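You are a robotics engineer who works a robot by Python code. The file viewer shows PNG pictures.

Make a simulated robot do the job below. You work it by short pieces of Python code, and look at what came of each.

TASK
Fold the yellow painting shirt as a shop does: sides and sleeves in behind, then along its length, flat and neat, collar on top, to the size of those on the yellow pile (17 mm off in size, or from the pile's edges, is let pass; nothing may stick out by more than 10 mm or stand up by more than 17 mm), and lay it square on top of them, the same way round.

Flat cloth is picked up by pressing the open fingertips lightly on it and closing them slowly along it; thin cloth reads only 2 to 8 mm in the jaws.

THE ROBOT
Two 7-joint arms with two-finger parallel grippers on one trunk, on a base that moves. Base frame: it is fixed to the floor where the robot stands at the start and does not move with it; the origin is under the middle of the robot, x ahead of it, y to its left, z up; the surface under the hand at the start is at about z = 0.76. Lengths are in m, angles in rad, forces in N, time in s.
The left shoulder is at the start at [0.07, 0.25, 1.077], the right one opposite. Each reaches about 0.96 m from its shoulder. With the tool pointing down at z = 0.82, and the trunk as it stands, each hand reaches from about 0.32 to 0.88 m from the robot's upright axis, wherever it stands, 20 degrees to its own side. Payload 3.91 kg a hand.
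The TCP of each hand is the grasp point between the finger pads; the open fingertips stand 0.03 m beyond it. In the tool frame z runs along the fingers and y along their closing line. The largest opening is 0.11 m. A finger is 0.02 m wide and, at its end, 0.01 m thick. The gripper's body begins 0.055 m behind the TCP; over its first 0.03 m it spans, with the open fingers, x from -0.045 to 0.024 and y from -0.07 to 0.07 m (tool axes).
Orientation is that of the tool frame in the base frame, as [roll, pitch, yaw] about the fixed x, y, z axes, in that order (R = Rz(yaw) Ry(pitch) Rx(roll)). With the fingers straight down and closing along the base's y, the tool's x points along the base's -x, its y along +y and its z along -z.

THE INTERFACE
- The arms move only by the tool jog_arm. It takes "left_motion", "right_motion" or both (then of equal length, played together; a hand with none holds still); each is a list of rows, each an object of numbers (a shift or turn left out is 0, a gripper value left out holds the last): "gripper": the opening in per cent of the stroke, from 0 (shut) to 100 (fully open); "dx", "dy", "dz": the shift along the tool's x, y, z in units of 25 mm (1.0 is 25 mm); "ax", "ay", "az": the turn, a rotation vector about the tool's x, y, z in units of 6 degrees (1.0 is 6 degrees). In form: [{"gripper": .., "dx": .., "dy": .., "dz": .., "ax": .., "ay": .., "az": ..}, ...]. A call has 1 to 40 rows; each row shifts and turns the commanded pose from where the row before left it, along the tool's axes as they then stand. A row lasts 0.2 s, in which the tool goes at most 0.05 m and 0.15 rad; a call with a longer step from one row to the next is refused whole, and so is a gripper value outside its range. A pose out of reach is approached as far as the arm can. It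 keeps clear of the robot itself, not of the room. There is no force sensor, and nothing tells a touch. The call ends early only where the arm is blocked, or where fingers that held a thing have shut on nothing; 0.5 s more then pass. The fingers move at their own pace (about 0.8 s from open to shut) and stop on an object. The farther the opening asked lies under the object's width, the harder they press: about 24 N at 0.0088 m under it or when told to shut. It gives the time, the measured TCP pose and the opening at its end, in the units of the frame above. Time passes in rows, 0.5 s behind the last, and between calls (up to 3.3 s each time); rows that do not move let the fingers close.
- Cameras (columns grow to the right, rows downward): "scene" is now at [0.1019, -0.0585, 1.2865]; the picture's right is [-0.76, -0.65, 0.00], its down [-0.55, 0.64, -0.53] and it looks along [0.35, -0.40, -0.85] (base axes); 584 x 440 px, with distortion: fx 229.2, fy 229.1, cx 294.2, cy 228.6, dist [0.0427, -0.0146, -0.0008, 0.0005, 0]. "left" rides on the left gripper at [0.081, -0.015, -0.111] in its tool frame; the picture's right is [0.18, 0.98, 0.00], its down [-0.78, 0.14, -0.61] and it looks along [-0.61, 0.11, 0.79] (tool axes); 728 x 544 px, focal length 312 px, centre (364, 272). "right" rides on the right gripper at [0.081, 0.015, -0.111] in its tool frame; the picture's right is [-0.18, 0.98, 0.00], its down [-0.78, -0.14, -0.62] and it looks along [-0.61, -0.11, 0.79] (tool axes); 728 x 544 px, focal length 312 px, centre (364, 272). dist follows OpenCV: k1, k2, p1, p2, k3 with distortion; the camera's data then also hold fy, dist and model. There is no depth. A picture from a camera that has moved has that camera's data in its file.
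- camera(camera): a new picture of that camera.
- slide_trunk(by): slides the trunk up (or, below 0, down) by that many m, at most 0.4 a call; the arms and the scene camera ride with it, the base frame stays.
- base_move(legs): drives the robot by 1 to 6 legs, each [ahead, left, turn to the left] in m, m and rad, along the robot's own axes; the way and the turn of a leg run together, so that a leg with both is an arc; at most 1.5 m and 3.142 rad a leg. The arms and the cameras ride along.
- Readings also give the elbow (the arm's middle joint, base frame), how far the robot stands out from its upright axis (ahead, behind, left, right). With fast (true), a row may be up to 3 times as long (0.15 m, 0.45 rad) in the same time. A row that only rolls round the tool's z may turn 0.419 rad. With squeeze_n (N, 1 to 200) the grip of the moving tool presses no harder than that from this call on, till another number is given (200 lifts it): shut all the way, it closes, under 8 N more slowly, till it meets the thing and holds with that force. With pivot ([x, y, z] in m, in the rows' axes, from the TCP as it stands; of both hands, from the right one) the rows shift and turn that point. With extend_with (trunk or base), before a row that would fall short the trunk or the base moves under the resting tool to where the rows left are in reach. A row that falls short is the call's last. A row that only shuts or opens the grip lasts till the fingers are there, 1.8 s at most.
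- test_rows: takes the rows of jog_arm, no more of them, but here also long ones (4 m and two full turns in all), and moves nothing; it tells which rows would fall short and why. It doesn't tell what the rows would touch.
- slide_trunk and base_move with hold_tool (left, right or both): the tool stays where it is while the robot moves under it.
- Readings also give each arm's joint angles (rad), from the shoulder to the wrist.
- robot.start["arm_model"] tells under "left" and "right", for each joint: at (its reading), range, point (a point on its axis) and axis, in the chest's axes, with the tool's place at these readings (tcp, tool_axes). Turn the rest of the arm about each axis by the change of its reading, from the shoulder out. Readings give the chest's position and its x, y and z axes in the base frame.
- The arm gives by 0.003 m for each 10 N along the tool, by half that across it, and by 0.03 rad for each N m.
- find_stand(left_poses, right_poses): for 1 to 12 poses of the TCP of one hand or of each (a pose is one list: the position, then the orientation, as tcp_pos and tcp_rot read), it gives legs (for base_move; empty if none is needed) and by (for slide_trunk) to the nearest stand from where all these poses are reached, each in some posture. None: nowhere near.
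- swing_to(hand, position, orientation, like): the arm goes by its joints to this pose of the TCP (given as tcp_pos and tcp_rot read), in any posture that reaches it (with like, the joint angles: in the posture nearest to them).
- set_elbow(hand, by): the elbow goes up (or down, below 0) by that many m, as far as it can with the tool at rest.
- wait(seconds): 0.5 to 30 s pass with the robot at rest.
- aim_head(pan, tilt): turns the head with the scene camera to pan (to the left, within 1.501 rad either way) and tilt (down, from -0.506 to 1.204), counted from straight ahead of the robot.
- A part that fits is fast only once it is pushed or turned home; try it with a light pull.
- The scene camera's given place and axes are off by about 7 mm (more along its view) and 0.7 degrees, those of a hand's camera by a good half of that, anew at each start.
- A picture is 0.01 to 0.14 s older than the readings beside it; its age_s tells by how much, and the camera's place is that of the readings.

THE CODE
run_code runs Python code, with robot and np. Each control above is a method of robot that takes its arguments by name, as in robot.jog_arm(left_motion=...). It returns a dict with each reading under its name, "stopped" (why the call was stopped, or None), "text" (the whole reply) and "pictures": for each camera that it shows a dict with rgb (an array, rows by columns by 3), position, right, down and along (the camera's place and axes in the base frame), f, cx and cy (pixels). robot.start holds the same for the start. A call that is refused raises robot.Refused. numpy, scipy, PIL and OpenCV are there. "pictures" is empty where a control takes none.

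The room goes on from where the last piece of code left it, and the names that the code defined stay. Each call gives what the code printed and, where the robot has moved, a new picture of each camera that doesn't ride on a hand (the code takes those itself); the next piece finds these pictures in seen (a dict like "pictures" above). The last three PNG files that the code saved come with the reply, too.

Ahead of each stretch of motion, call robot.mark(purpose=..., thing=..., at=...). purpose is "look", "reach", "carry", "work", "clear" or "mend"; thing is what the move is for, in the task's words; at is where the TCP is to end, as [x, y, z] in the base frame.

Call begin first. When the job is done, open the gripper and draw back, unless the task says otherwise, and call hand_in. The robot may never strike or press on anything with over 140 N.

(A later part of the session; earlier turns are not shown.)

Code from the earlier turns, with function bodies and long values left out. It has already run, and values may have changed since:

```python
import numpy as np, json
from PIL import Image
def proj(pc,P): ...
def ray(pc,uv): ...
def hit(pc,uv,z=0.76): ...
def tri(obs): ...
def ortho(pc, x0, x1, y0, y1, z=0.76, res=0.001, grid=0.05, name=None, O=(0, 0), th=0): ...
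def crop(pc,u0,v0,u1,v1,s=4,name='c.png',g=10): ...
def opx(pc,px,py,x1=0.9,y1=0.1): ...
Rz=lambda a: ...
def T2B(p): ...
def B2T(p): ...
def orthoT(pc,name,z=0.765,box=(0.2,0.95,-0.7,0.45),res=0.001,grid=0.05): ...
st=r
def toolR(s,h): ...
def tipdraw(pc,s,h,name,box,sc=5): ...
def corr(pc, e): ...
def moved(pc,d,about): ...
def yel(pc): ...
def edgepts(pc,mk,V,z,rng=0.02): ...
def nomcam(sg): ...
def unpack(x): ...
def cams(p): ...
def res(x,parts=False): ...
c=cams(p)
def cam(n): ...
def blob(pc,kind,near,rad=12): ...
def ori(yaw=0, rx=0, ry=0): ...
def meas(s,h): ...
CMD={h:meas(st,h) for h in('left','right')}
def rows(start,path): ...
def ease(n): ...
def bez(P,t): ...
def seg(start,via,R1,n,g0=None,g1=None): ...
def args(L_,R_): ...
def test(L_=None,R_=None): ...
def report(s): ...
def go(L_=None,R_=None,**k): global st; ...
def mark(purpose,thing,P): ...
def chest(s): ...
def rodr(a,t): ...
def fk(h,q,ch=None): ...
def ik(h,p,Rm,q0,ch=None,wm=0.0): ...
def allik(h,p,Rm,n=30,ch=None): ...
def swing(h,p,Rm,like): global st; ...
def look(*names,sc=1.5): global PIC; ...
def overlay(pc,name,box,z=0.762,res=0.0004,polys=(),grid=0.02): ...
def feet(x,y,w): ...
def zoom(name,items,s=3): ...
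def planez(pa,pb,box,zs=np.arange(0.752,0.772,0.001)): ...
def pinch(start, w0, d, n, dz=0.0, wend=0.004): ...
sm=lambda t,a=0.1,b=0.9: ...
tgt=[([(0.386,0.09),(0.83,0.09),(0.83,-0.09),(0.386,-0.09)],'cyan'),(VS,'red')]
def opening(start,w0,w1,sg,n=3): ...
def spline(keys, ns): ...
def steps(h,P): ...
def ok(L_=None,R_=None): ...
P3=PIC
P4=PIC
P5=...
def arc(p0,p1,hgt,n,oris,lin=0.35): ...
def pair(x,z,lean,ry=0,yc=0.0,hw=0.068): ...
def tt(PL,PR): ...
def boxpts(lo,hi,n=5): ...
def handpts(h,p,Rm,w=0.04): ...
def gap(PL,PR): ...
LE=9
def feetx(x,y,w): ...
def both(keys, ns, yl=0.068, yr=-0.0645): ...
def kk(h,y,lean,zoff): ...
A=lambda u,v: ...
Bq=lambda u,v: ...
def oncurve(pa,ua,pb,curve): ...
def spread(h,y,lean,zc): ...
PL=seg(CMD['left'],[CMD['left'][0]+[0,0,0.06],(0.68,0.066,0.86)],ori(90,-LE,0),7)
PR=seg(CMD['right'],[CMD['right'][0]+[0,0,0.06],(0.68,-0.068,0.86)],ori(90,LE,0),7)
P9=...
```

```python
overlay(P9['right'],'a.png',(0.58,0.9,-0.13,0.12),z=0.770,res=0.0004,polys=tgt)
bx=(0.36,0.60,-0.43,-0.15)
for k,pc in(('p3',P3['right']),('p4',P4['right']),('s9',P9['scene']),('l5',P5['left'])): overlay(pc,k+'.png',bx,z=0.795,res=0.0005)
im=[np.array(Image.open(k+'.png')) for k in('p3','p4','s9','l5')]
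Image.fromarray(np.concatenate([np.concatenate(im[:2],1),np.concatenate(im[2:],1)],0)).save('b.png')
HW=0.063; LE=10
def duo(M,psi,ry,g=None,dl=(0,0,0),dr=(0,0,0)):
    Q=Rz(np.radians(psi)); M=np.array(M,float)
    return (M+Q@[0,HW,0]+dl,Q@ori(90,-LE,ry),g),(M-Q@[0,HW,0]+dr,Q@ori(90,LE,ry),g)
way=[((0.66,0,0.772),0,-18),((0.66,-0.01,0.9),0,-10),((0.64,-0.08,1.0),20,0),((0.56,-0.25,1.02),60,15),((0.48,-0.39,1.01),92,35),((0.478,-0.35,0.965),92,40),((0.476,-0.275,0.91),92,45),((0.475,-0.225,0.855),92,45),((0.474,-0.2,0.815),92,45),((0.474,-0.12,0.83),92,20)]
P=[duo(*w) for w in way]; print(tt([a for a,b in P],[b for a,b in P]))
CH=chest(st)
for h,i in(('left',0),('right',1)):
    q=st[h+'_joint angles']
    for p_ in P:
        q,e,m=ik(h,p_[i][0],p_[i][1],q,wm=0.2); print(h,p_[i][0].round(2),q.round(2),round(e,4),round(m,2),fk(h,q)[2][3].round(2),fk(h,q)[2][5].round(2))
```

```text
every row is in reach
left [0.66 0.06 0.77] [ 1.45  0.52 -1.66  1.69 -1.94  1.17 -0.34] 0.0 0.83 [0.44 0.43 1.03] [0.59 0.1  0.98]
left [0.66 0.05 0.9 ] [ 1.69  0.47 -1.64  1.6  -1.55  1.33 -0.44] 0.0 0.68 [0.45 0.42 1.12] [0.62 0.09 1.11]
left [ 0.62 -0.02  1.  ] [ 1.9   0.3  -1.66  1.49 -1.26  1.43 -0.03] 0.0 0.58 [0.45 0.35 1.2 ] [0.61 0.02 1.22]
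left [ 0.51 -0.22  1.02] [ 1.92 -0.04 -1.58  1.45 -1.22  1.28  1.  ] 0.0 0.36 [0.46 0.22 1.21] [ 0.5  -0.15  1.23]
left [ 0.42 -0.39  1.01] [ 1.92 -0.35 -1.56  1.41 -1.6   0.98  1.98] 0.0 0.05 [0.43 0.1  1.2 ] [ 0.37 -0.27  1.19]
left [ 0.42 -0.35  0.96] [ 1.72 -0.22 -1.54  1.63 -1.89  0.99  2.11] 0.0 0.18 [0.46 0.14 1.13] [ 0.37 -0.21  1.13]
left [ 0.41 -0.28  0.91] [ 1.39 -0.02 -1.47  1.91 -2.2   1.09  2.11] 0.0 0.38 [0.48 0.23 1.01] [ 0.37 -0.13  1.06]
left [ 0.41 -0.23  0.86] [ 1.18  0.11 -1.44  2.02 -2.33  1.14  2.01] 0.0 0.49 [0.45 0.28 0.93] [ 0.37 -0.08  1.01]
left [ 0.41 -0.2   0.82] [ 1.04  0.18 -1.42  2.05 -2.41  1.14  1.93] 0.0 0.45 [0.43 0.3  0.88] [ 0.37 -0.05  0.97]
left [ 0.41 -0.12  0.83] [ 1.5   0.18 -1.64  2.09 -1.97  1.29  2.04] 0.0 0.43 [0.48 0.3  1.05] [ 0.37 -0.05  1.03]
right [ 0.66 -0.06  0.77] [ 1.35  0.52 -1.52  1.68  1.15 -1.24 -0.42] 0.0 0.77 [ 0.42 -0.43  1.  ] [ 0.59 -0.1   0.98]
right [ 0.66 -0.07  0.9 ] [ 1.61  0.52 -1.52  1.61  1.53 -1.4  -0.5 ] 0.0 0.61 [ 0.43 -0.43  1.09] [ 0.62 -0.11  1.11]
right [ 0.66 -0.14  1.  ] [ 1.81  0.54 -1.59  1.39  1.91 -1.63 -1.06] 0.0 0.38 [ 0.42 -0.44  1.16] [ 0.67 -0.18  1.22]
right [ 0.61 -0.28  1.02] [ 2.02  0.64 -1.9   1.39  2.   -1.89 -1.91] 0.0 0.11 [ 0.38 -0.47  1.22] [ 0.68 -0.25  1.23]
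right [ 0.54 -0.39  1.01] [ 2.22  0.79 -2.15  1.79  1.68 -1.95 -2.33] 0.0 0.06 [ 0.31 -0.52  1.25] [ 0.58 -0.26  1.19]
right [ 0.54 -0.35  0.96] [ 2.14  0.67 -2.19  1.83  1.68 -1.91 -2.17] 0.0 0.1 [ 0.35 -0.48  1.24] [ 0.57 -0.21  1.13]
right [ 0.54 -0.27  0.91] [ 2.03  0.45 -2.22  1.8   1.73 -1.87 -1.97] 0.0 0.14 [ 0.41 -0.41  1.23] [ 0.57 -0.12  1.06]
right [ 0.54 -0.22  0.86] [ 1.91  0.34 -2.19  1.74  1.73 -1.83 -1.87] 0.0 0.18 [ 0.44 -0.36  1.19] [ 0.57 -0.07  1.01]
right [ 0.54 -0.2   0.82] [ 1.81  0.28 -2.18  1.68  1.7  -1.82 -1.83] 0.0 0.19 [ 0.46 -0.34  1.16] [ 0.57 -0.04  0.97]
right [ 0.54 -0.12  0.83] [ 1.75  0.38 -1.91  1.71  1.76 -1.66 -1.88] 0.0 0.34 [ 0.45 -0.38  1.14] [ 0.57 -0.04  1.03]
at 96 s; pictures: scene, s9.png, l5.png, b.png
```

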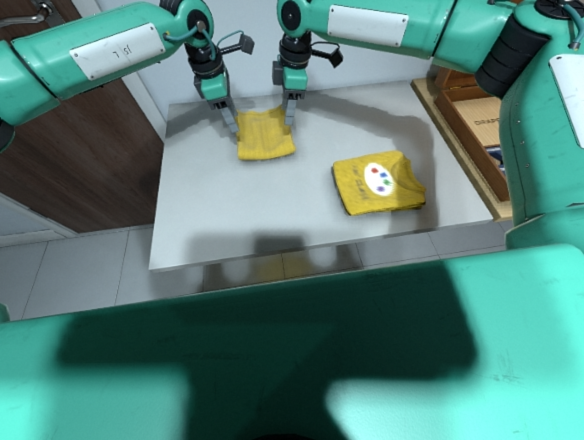

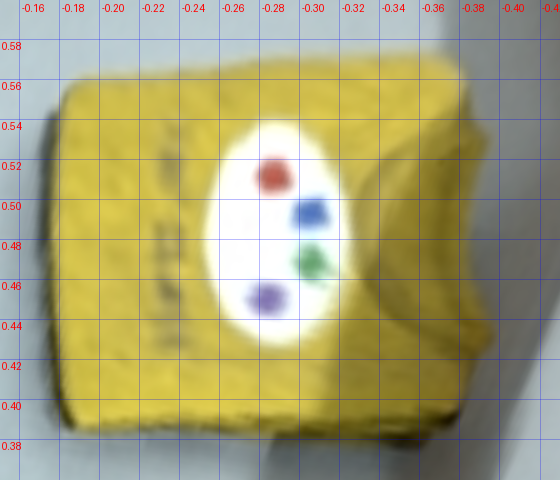

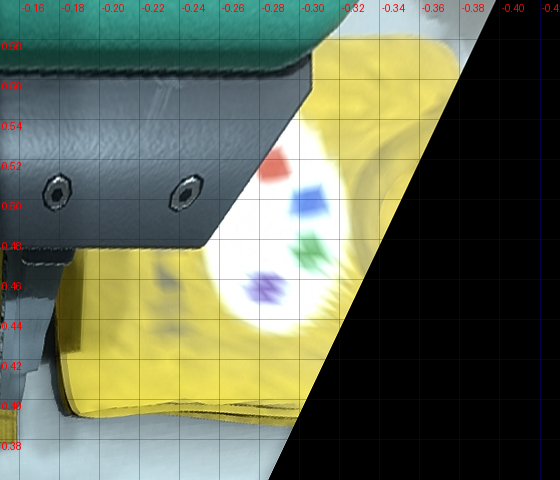

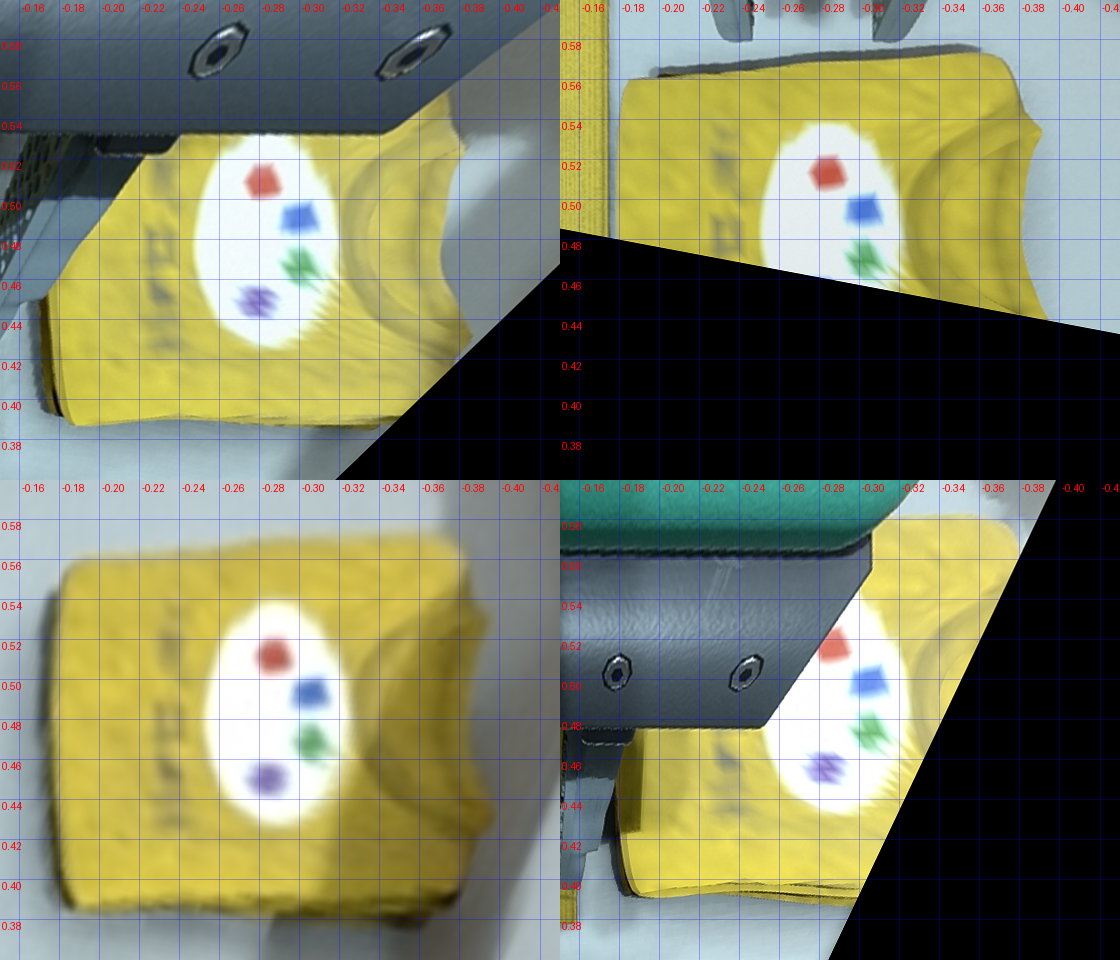

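```python
a,b=duo((0.646,-0.003,0.805),0,-9,0.04)
PL=seg(CMD['left'],[a[0]+[0,0,0.03],a[0]],a[1],5,g1=0.04); PR=seg(CMD['right'],[b[0]+[0,0,0.03],b[0]],b[1],5,g1=0.04)
print(gap(PL,PR))
if ok(PL,PR):
    mark('reach','folded end of the yellow painting shirt',PR); go(PL,PR); look('right'); P10=PIC
    pl,pr=meas(st,'left')[0],meas(st,'right')[0]
    overlay(PIC['left'],'a.png',(0.58,0.78,-0.12,0.12),z=0.771,res=0.0003,polys=feetx(pl[0],pl[1],0.04))
    overlay(PIC['right'],'b.png',(0.58,0.78,-0.12,0.12),z=0.770,res=0.0003,polys=feetx(pr[0],pr[1],0.04))
```

```text
0.013
[(np.float64(0.017), np.float64(0.04)), (np.float64(0.017), np.float64(0.04))] every row is in reach
left tip [0.6464 0.0606 0.8054] err mm [0.4 0.6 0.4] rot err deg [-0.21  0.05 -0.08] grip 0.0399 elbow [0.44 0.43 1.06] q [1.55, 0.508, -1.67, 1.649, -1.676, 1.236, -0.414]
right tip [ 0.6464 -0.0659  0.806 ] err mm [0.4 0.1 1. ] rot err deg [ 0.15 -0.06 -0.27] grip 0.0399 elbow [ 0.43 -0.43  1.08] q [1.6, 0.504, -1.738, 1.644, 1.511, -1.189, -0.44]
t 98.5 stopped None chest [-0.1158, -0.1702, 1.0718]
at 99 s; pictures: scene, right.png, a.png, b.png
```

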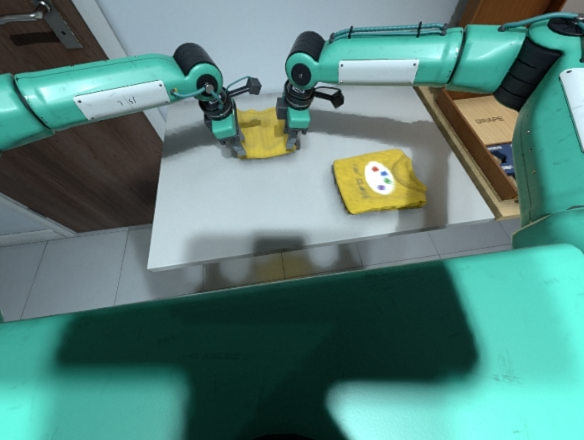

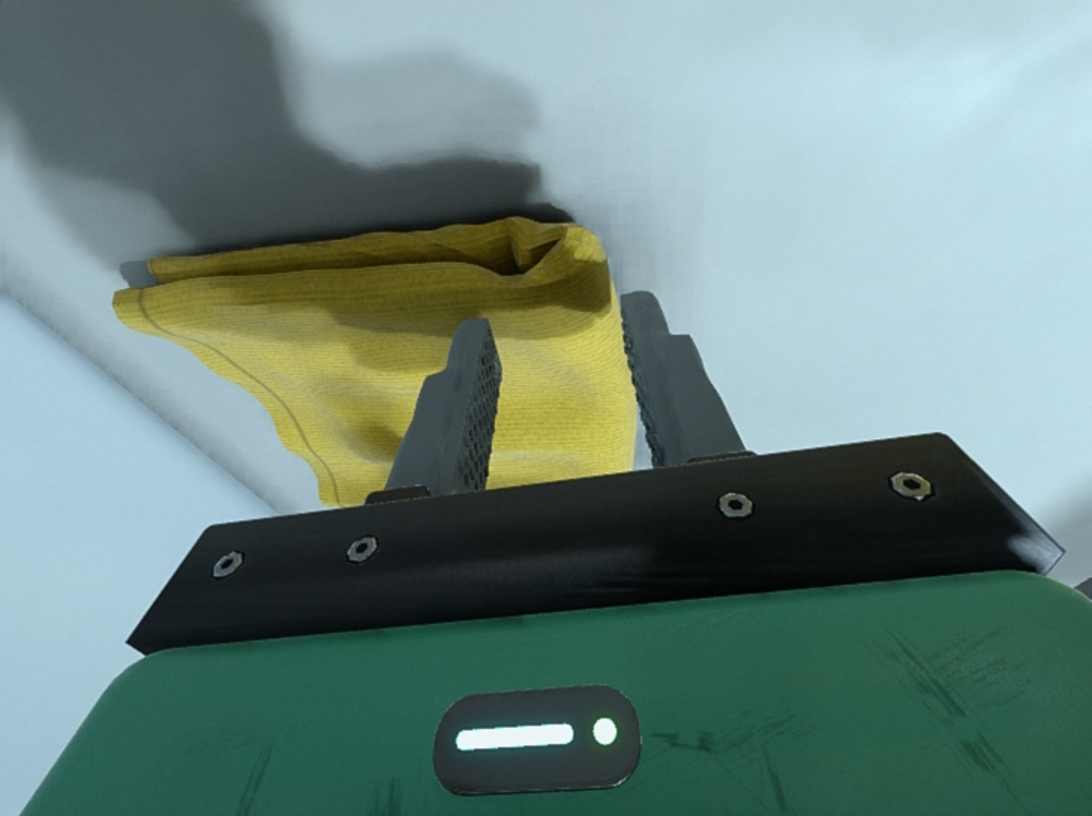

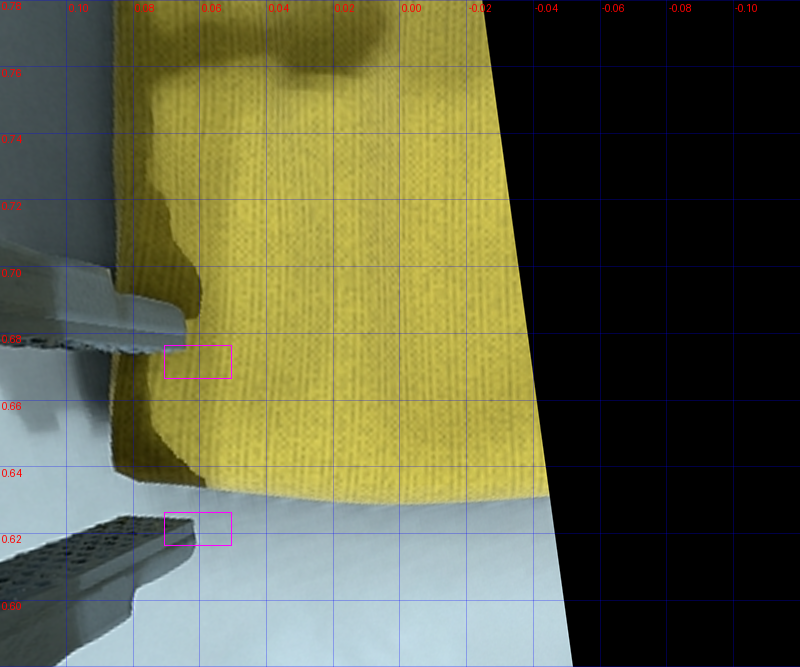

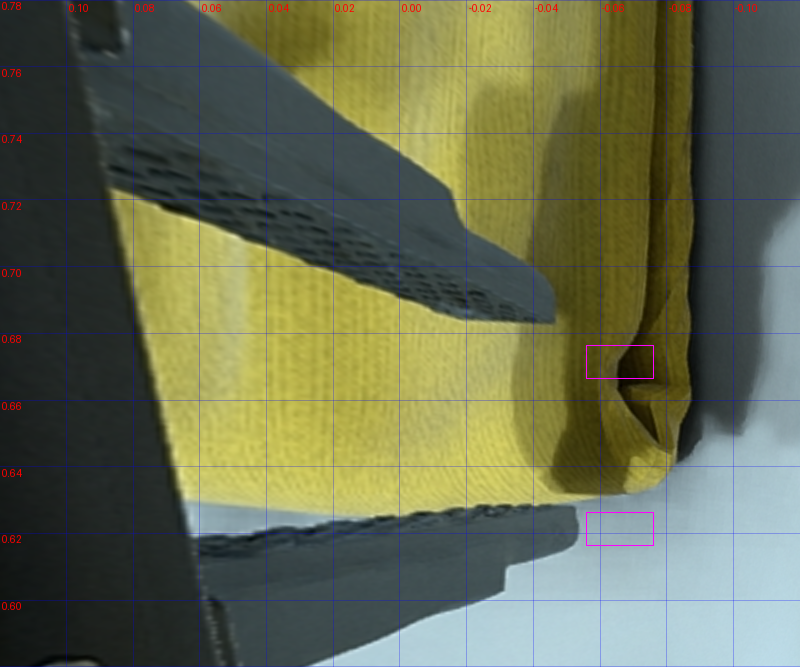

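```python
def foldpose(w,ry,dz=0):
    out=[]
    for y,lean,z in((0.062,-LE,0.7700),(-0.064,LE,0.7685)):
        Rm=ori(90,lean,ry); out.append((np.array([0.665,y,z+dz])+Rm[:,1]*w/2,Rm,w))
    return out
a,b=foldpose(0.04,-9)
PL=seg(CMD['left'],[a[0]+[0,0,0.015],a[0]],a[1],5); PR=seg(CMD['right'],[b[0]+[0,0,0.015],b[0]],b[1],5)
mark('reach','folded end of the yellow painting shirt',PR); go(PL,PR)
look(); zoom('z.png',[('left',(240,90,490,350)),('right',(240,90,490,350))])
```

```text
left tip [0.6455 0.0623 0.7688] err mm [0.3 0.3 1.9] rot err deg [-0.21 -0.17 -0.1 ] grip 0.0399 elbow [0.44 0.43 1.04] q [1.497, 0.506, -1.693, 1.637, -1.726, 1.189, -0.412]
right tip [ 0.6453 -0.0639  0.7672] err mm [0.  0.1 1.8] rot err deg [ 0.1  -0.29 -0.19] grip 0.0403 elbow [ 0.43 -0.42  1.06] q [1.541, 0.496, -1.758, 1.628, 1.454, -1.141, -0.431]
t 99.9 stopped None chest [-0.1162, -0.1699, 1.0719]
at 100 s; pictures: scene, z.png
```

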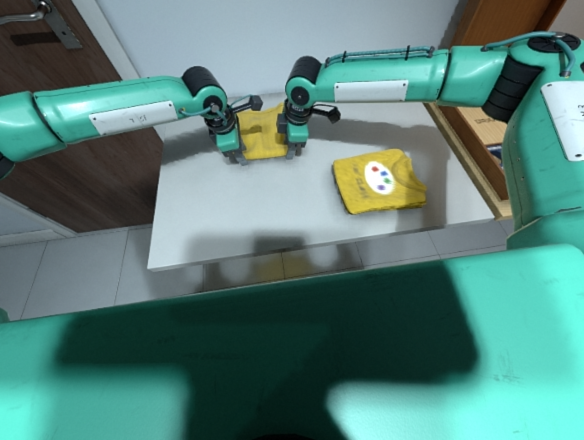

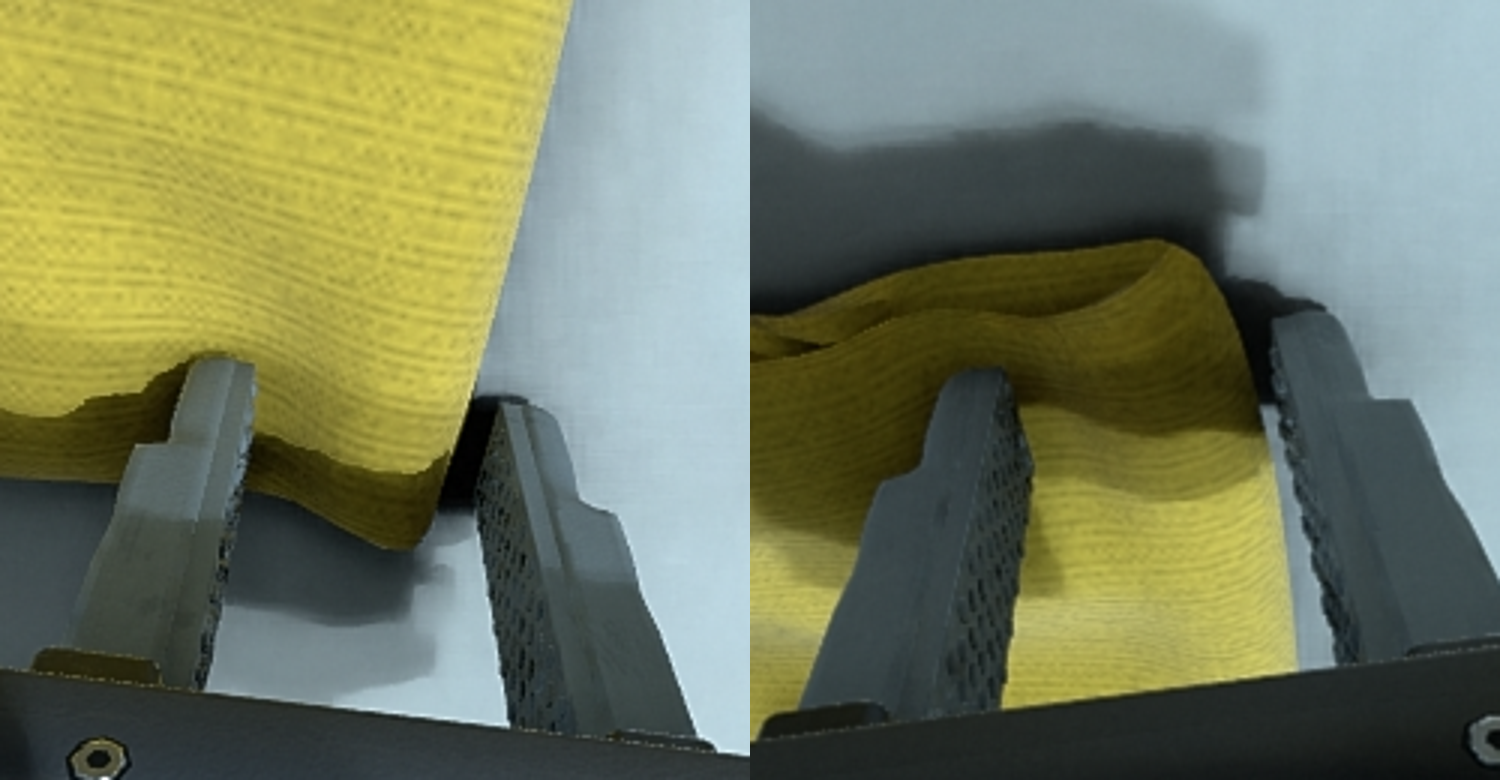

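```python
P=[foldpose(w,ry) for w,ry in zip(np.linspace(0.04,0.010,8)[1:],np.linspace(-9,-19,8)[1:])]
PL=[p_[0] for p_ in P]; PR=[p_[1] for p_ in P]
PL.append((PL[-1][0],PL[-1][1],0.0)); PR.append((PR[-1][0],PR[-1][1],0.0))
if ok(PL,PR):
    mark('work','grip the folded end of the shirt',PR); go(PL,PR)
    look(); zoom('z.png',[('left',(240,60,490,350)),('right',(240,60,490,350))])
    crop(PIC['scene'],215,95,320,175,9,'c.png')
```

```text
[(np.float64(0.001), np.float64(0.025)), (np.float64(0.001), np.float64(0.025))] every row is in reach
left tip [0.6607 0.0619 0.7715] err mm [ 0.4 -0.1  3.1] rot err deg [-0.23 -0.   -0.03] grip 0.0088 elbow [0.44 0.43 1.05] q [1.497, 0.524, -1.723, 1.703, -1.93, 1.112, -0.309]
right tip [ 0.6602 -0.0634  0.7691] err mm [-0.1  0.6  2.2] rot err deg [-0.11 -0.02  0.27] grip 0.0084 elbow [ 0.43 -0.43  1.06] q [1.548, 0.508, -1.796, 1.693, 1.25, -1.059, -0.326]
t 102.7 stopped None chest [-0.1164, -0.1698, 1.0748]
at 103 s; pictures: scene, z.png, c.png
```

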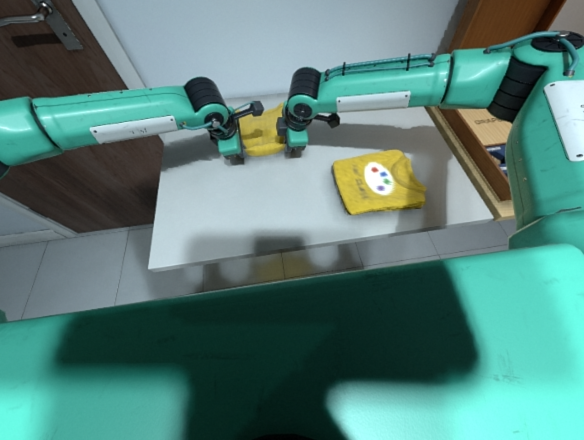

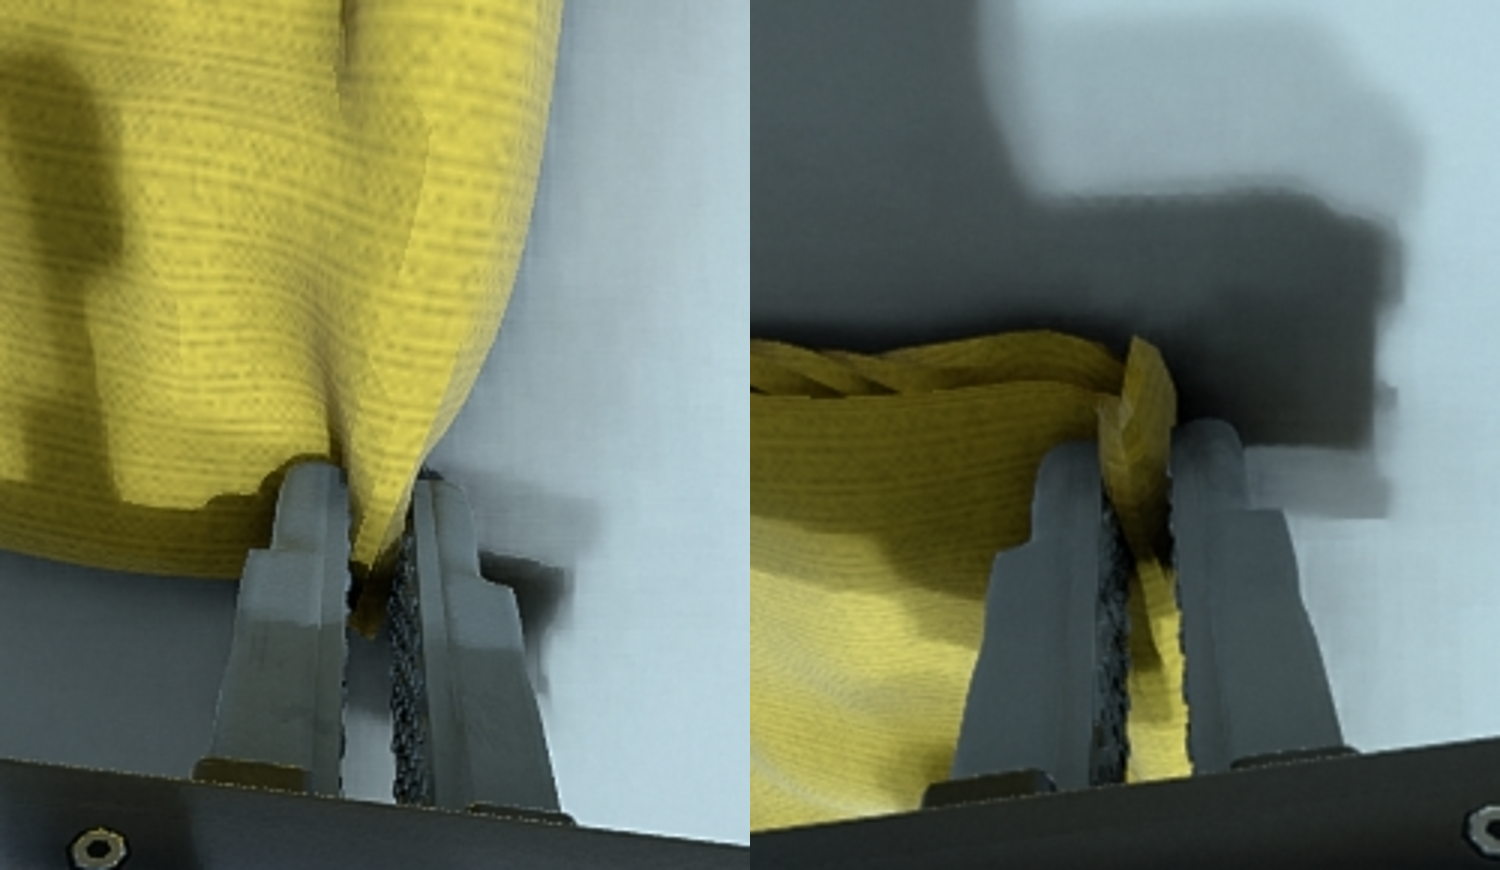

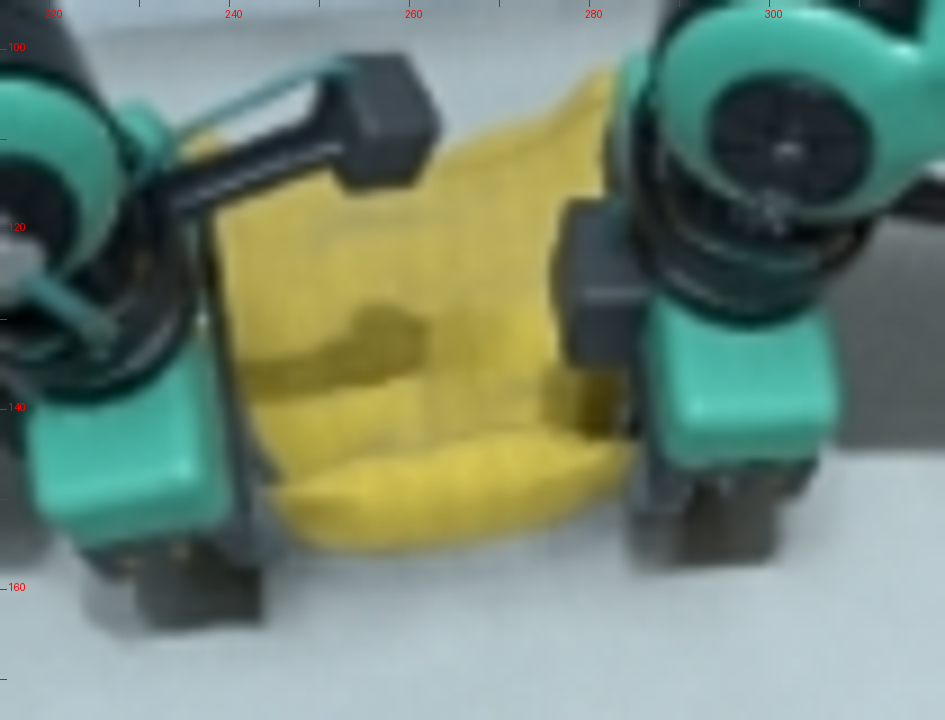

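```python
from scipy.interpolate import PchipInterpolator
DL=np.array([0.0,0,0.0015])
def duopath(keys,ns):
    t=np.r_[0,np.cumsum(ns)]; A_=np.array([np.r_[k[0],k[1],k[2],k[3]] for k in keys],float); f=PchipInterpolator(t,A_)
    P=[duo(v[:3],v[3],v[4],None,dl=DL+[0.004*v[5],0,0]) for v in f(np.arange(1,t[-1]+1))]
    return [a for a,b in P],[b for a,b in P]
M0=CMD['right'][0]+[0,HW,0]; print(M0,CMD['left'][0]-[0,HW,0]-DL)
keys=[(M0,0,-19,0),((0.667,-0.001,0.80),0,-22,0),((0.69,-0.005,0.90),0,-14,0),((0.685,-0.03,0.985),6,-3,0),((0.63,-0.13,1.025),32,5,0.3),((0.54,-0.28,1.025),68,18,0.7),((0.484,-0.375,1.012),89,29,1),((0.48,-0.385,1.01),91.5,31,1)]
PL,PR=duopath(keys,[3,6,5,6,7,6,3])
print(gap(PL,PR))
if ok(PL,PR):
    mark('carry','folded yellow painting shirt to the yellow pile',PR); go(PL,PR); look('left','right')
    crop(PIC['scene'],290,60,500,240,5,'c.png')
```

```text
[ 0.6603 -0.001   0.7669] [ 0.6603 -0.001   0.7669]
0.01
[(np.float64(0.032), np.float64(0.102)), (np.float64(0.02), np.float64(0.102))] every row is in reach
left tip [ 0.4199 -0.3858  1.0127] err mm [-1.1  0.8  1.2] rot err deg [ 0.19 -0.01 -0.11] grip 0.0077 elbow [0.41 0.09 1.22] q [1.997, -0.353, -1.59, 1.384, -1.468, 1.004, 1.906]
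right tip [ 0.5425 -0.3831  1.0109] err mm [-0.5  0.2  0.9] rot err deg [0.08 0.14 0.03] grip 0.0073 elbow [ 0.31 -0.52  1.24] q [2.224, 0.801, -2.124, 1.78, 1.733, -1.943, -2.339]
t 114.6 stopped None chest [-0.1174, -0.1718, 1.0723]
at 115 s; pictures: scene, left.png, right.png, c.png
```

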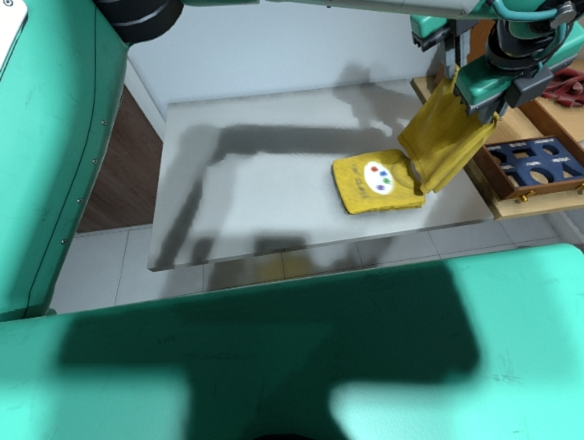

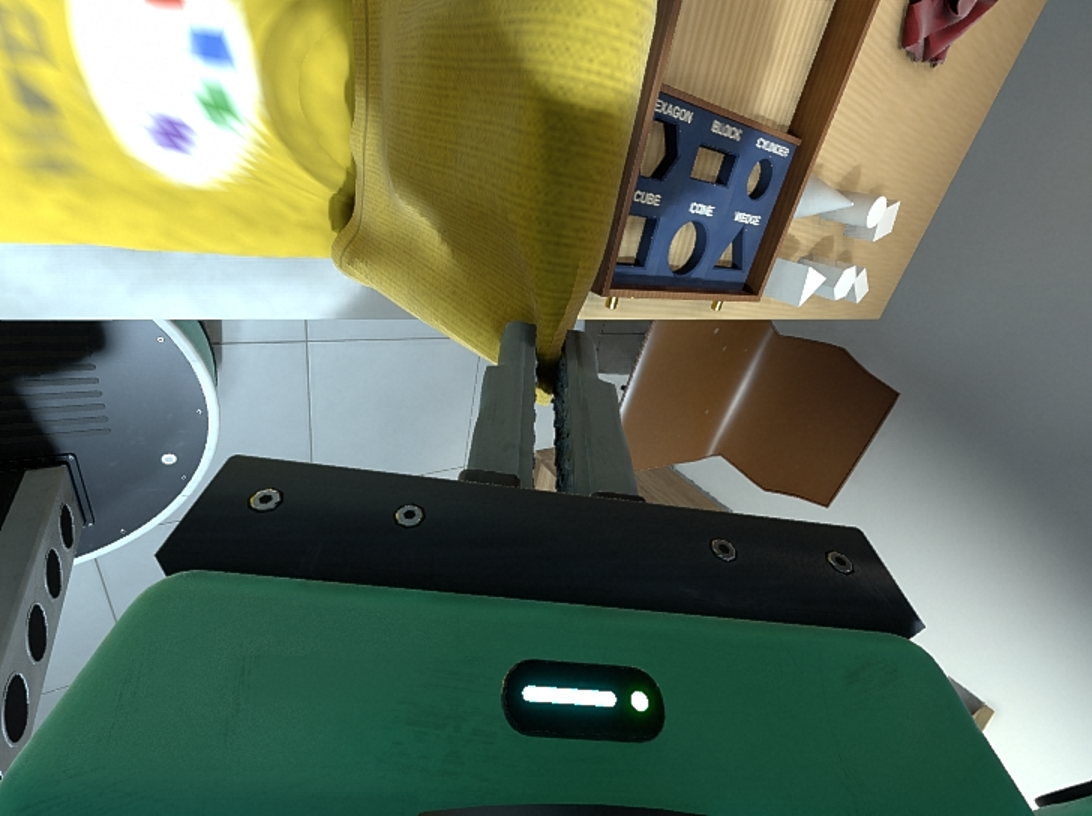

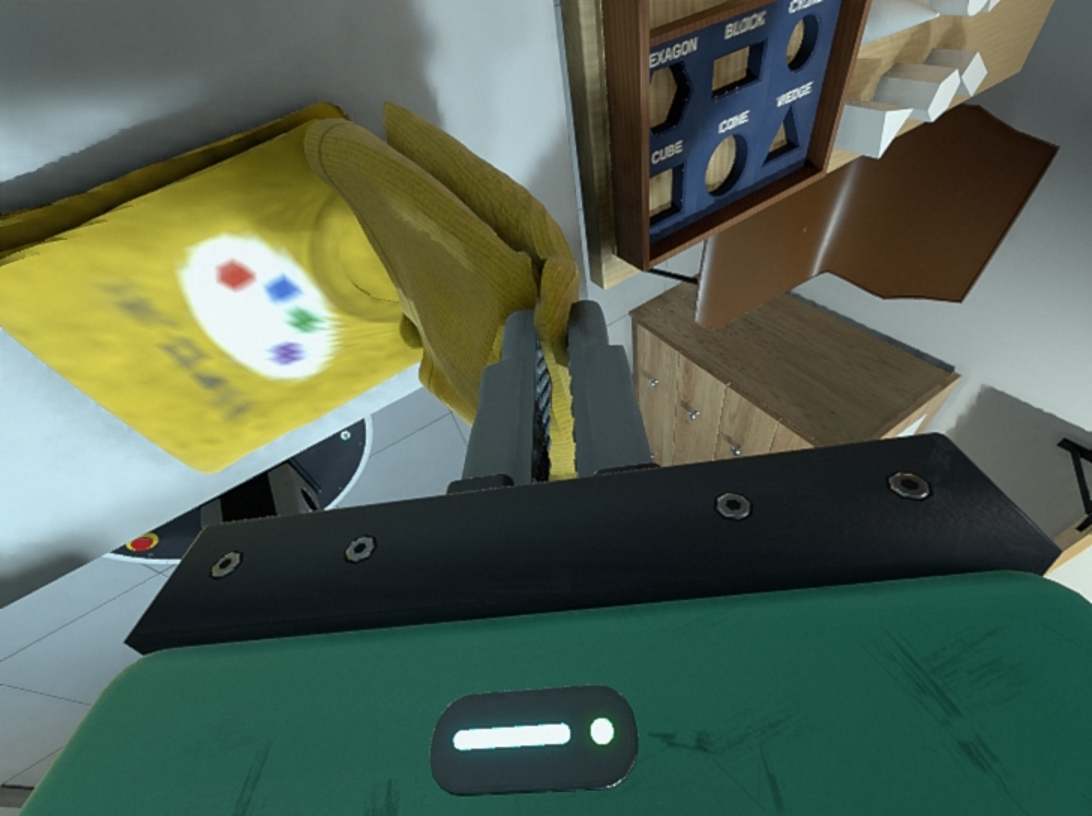

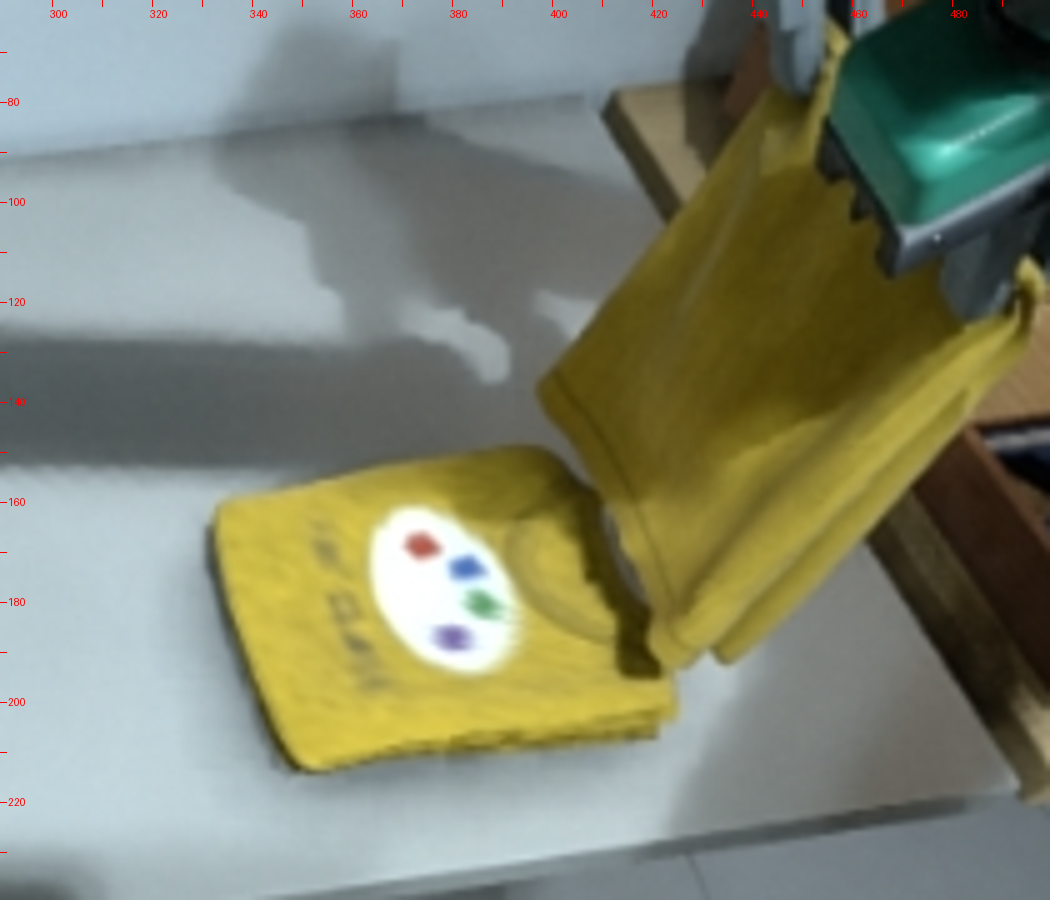

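```python
P11=PIC
Sx=lambda u,v:np.array([290+u/5-.5,60+v/5-.5]); Hx=lambda u,v:np.array([u/1.5-.17,v/1.5-.17])
for nm,ob in(('hem near',[(PIC['scene'],Sx(660,655)),(PIC['left'],Hx(334,258)),(PIC['right'],Hx(421,380))]),('hem far',[(PIC['scene'],Sx(537,392)),(PIC['right'],Hx(305,135))])):
    X,e=tri(ob); print(nm,B2T(X).round(3),np.round(e,1))
for yb in(-0.42,-0.41):
    keys=[((0.48,-0.385,1.01),91.5,31,1),((0.481,yb,0.985),91.5,35,1),((0.481,yb+0.005,0.962),91.5,38,1),((0.479,-0.355,0.945),91.5,42,1),((0.477,-0.285,0.905),91.5,46,1),((0.476,-0.24,0.86),91.5,46,1),((0.475,-0.215,0.825),91.5,46,1)]
    PL,PR=duopath(keys,[3,2,4,5,4,4]); print(yb,gap(PL,PR)); ok(PL,PR)
```

```text
hem near [ 0.405 -0.356  0.826] [1.2 1.4 1.8]
hem far [ 0.575 -0.357  0.831] [0.5 2. ]
-0.42 0.01
[(np.float64(0.019), np.float64(0.027)), (np.float64(0.019), np.float64(0.027))] left hand would fall short: row 2 (row 2: joint 2 at its end (1 is at the shoulder); short by 0.006 m and 0.017 rad; another posture of the arm reaches the last pose; with extend_with the robot looks for a place from which the rows are in reach)
-0.41 0.01
[(np.float64(0.017), np.float64(0.027)), (np.float64(0.017), np.float64(0.027))] every row is in reach
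at 116 s; pictures: scene
```

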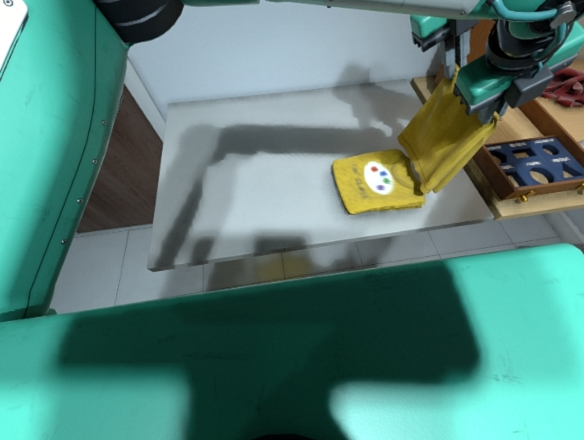

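```python
for yb,ry in((-0.445,45),(-0.445,50),(-0.435,45),(-0.435,50),(-0.44,55)):
    keys=[((0.48,-0.385,1.01),91.5,31,1),((0.476,yb+0.006,0.995),91.5,ry-3,1),((0.475,yb,0.965),91.5,ry,1),((0.475,-0.375,0.94),91.5,ry,1),((0.475,-0.295,0.90),91.5,48,1),((0.475,-0.25,0.86),91.5,46,1),((0.475,-0.225,0.83),91.5,46,1)]
    PL,PR=duopath(keys,[4,3,5,5,4,3]); print(yb,ry); ok(PL,PR)
```

```text
-0.445 45
[(np.float64(0.019), np.float64(0.062)), (np.float64(0.019), np.float64(0.062))] left hand would fall short: row 3 (row 3: the arm would meet the robot's body; short by 0.011 m and 0.035 rad; another posture of the arm reaches the last pose; with extend_with the robot looks for a place from which the rows are in reach)
-0.445 50
[(np.float64(0.019), np.float64(0.095)), (np.float64(0.019), np.float64(0.095))] every row is in reach
-0.435 45
[(np.float64(0.02), np.float64(0.062)), (np.float64(0.02), np.float64(0.062))] every row is in reach
-0.435 50
[(np.float64(0.019), np.float64(0.095)), (np.float64(0.019), np.float64(0.095))] every row is in reach
-0.44 55
[(np.float64(0.018), np.float64(0.127)), (np.float64(0.018), np.float64(0.127))] every row is in reach
at 116 s; pictures: scene
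```

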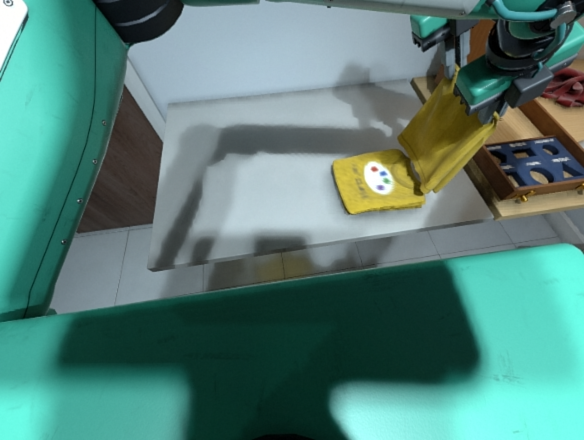

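```python
keys=[((0.48,-0.385,1.01),91.5,31,1),((0.476,-0.434,0.997),91.5,47,1),((0.475,-0.44,0.974),91.5,50,1),((0.475,-0.39,0.966),91.5,50,1),((0.475,-0.32,0.94),91.5,50,1),((0.475,-0.265,0.89),91.5,49,1),((0.475,-0.236,0.842),91.5,48,1)]
PL,PR=duopath(keys,[5,3,4,5,5,4])
if ok(PL,PR):
    mark('carry','lay the folded shirt on the yellow pile',PR); go(PL,PR); look('left','right')
    pile=[([(0.387,-0.18),(0.47,-0.176),(0.561,-0.183),(0.573,-0.372),(0.534,-0.393),(0.485,-0.383),(0.432,-0.396),(0.390,-0.376)],'red')]
    overlay(PIC['scene'],'a.png',(0.33,0.63,-0.46,-0.12),z=0.81,res=0.0004,polys=pile)
```

```text
[(np.float64(0.016), np.float64(0.076)), (np.float64(0.016), np.float64(0.076))] every row is in reach
left tip [ 0.4151 -0.2365  0.8444] err mm [-0.9  1.1  0.9] rot err deg [ 0.2  -0.29 -0.11] grip 0.0077 elbow [0.48 0.26 1.11] q [1.67, 0.068, -1.876, 2.012, -2.403, 0.682, 2.531]
right tip [ 0.5374 -0.2344  0.8423] err mm [-0.5 -0.   0.3] rot err deg [-0.11  0.16 -0.19] grip 0.0073 elbow [ 0.44 -0.36  1.18] q [1.894, 0.323, -2.218, 1.73, 1.717, -1.855, -1.852]
t 121.4 stopped None chest [-0.1165, -0.1708, 1.072]
at 122 s; pictures: scene, left.png, right.png, a.png
```

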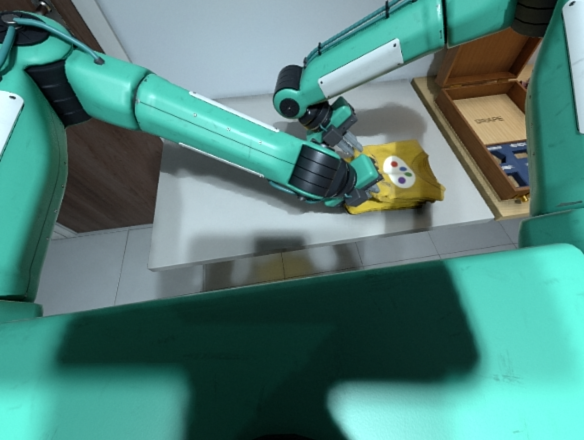

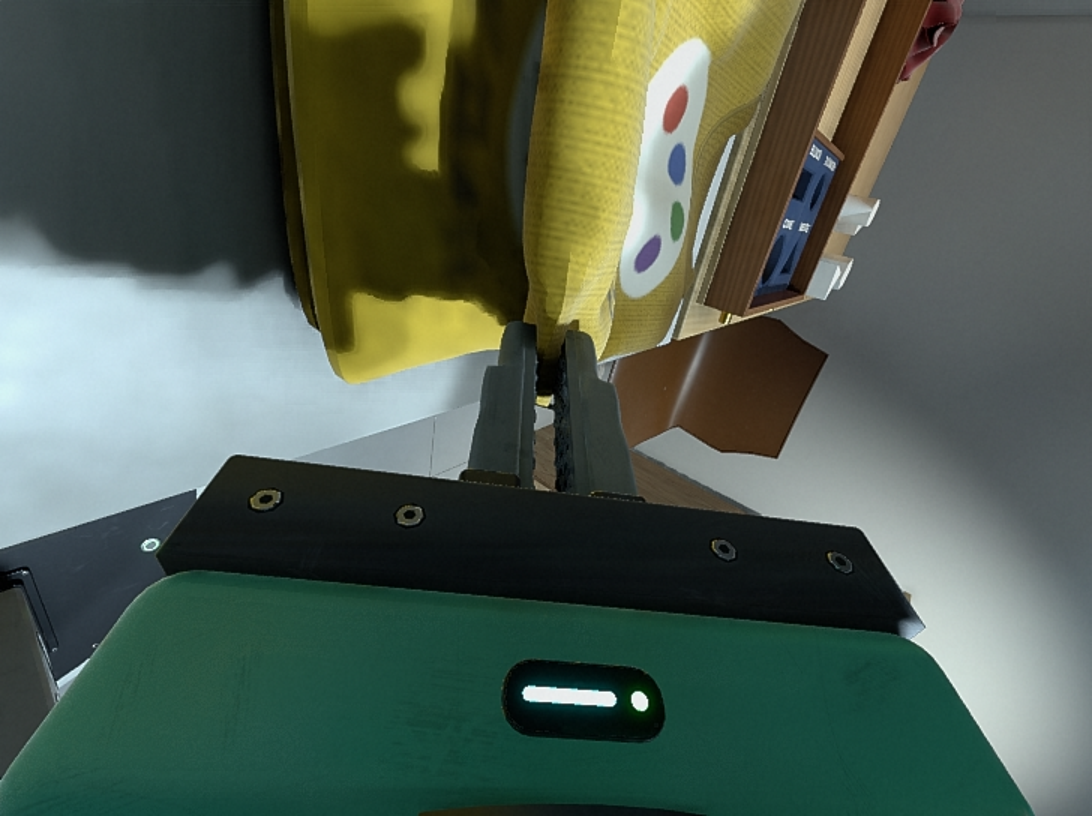

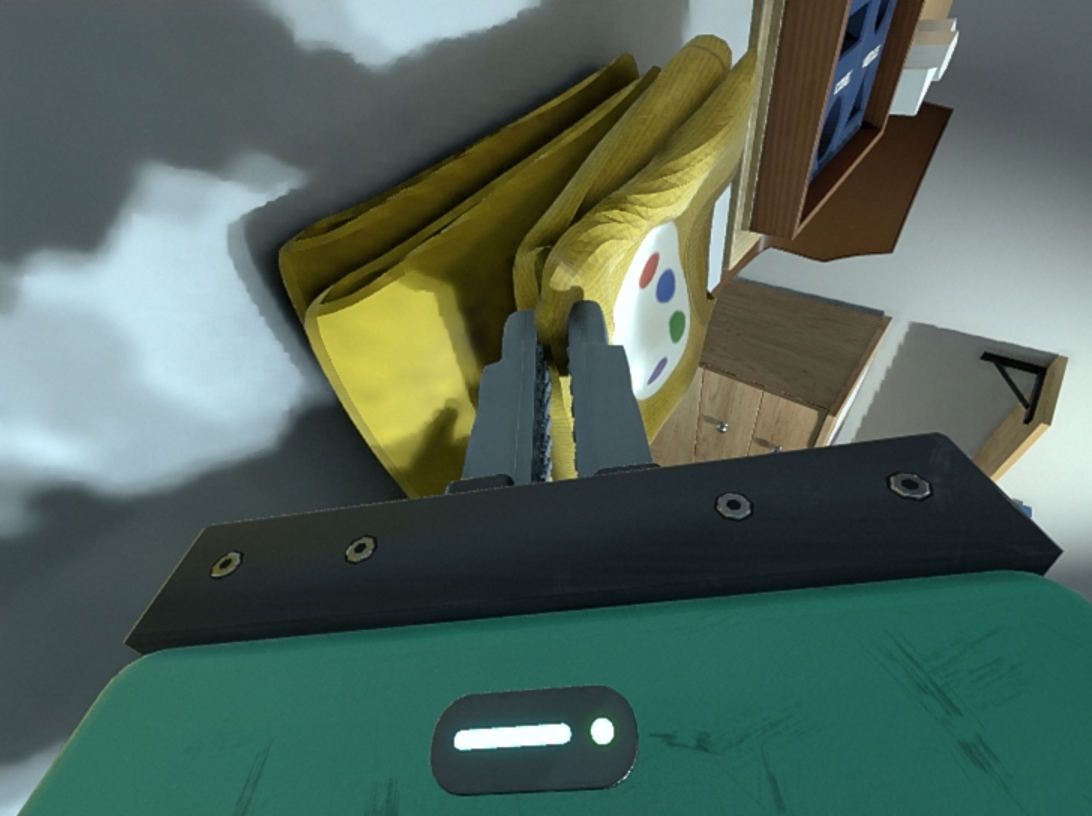

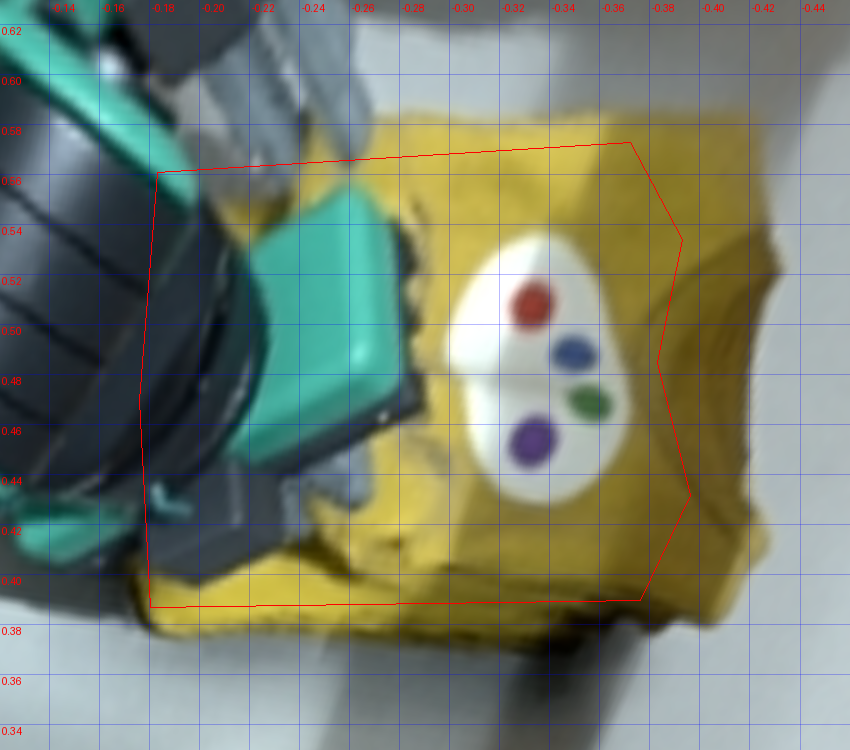

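```python
P12=PIC; s_,l,r_=PIC['scene'],PIC['left'],PIC['right']
Ox=lambda u,v:proj(s_,T2B([0.63-v*0.0004,-0.12-u*0.0004,0.81]))
for nm,ob in(('red',[(s_,Ox(533,305)),(l,Hx(676,110)),(r_,Hx(649,270))]),('blue',[(s_,Ox(574,354)),(l,Hx(677,164)),(r_,Hx(666,286))]),('green',[(s_,Ox(590,403)),(l,Hx(677,221)),(r_,Hx(677,327))]),('purple',[(s_,Ox(533,441)),(l,Hx(648,254)),(r_,Hx(657,371))]),
             ('far shoulder',[(s_,Ox(757,110)),(r_,Hx(755,47))]),
             ('pile near fold corner',[(s_,Ox(160,630)),(l,Hx(350,381)),(P11['right'],Hx(207,471)),(P3['right'],Hx(336,254))]),
             ('pile far fold corner',[(r_,Hx(312,305)),(P4['right'],Hx(746,233)),(c['L1'],np.array([220,127]))])):
    X,e=tri(ob); print(nm,B2T(X).round(4),np.round(e,1))
crop(s_,330,130,460,225,8,'c.png')
```

```text
red [ 0.5019 -0.326   0.8198] [0.7 6.3 4.2]
blue [ 0.4831 -0.3425  0.8191] [0.7 5.3 3.6]
green [ 0.4587 -0.3432  0.8264] [0.8 5.7 3.9]
purple [ 0.4433 -0.321   0.8271] [0.6 5.3 3.6]
far shoulder [ 0.5698 -0.4081  0.8236] [1.  4.3]
pile near fold corner [ 0.3908 -0.1918  0.7894] [ 0.6 10.3  3.8  4.2]
pile far fold corner [ 0.5615 -0.1842  0.7937] [4.5 1.4 1.3]
at 122 s; pictures: c.png
```

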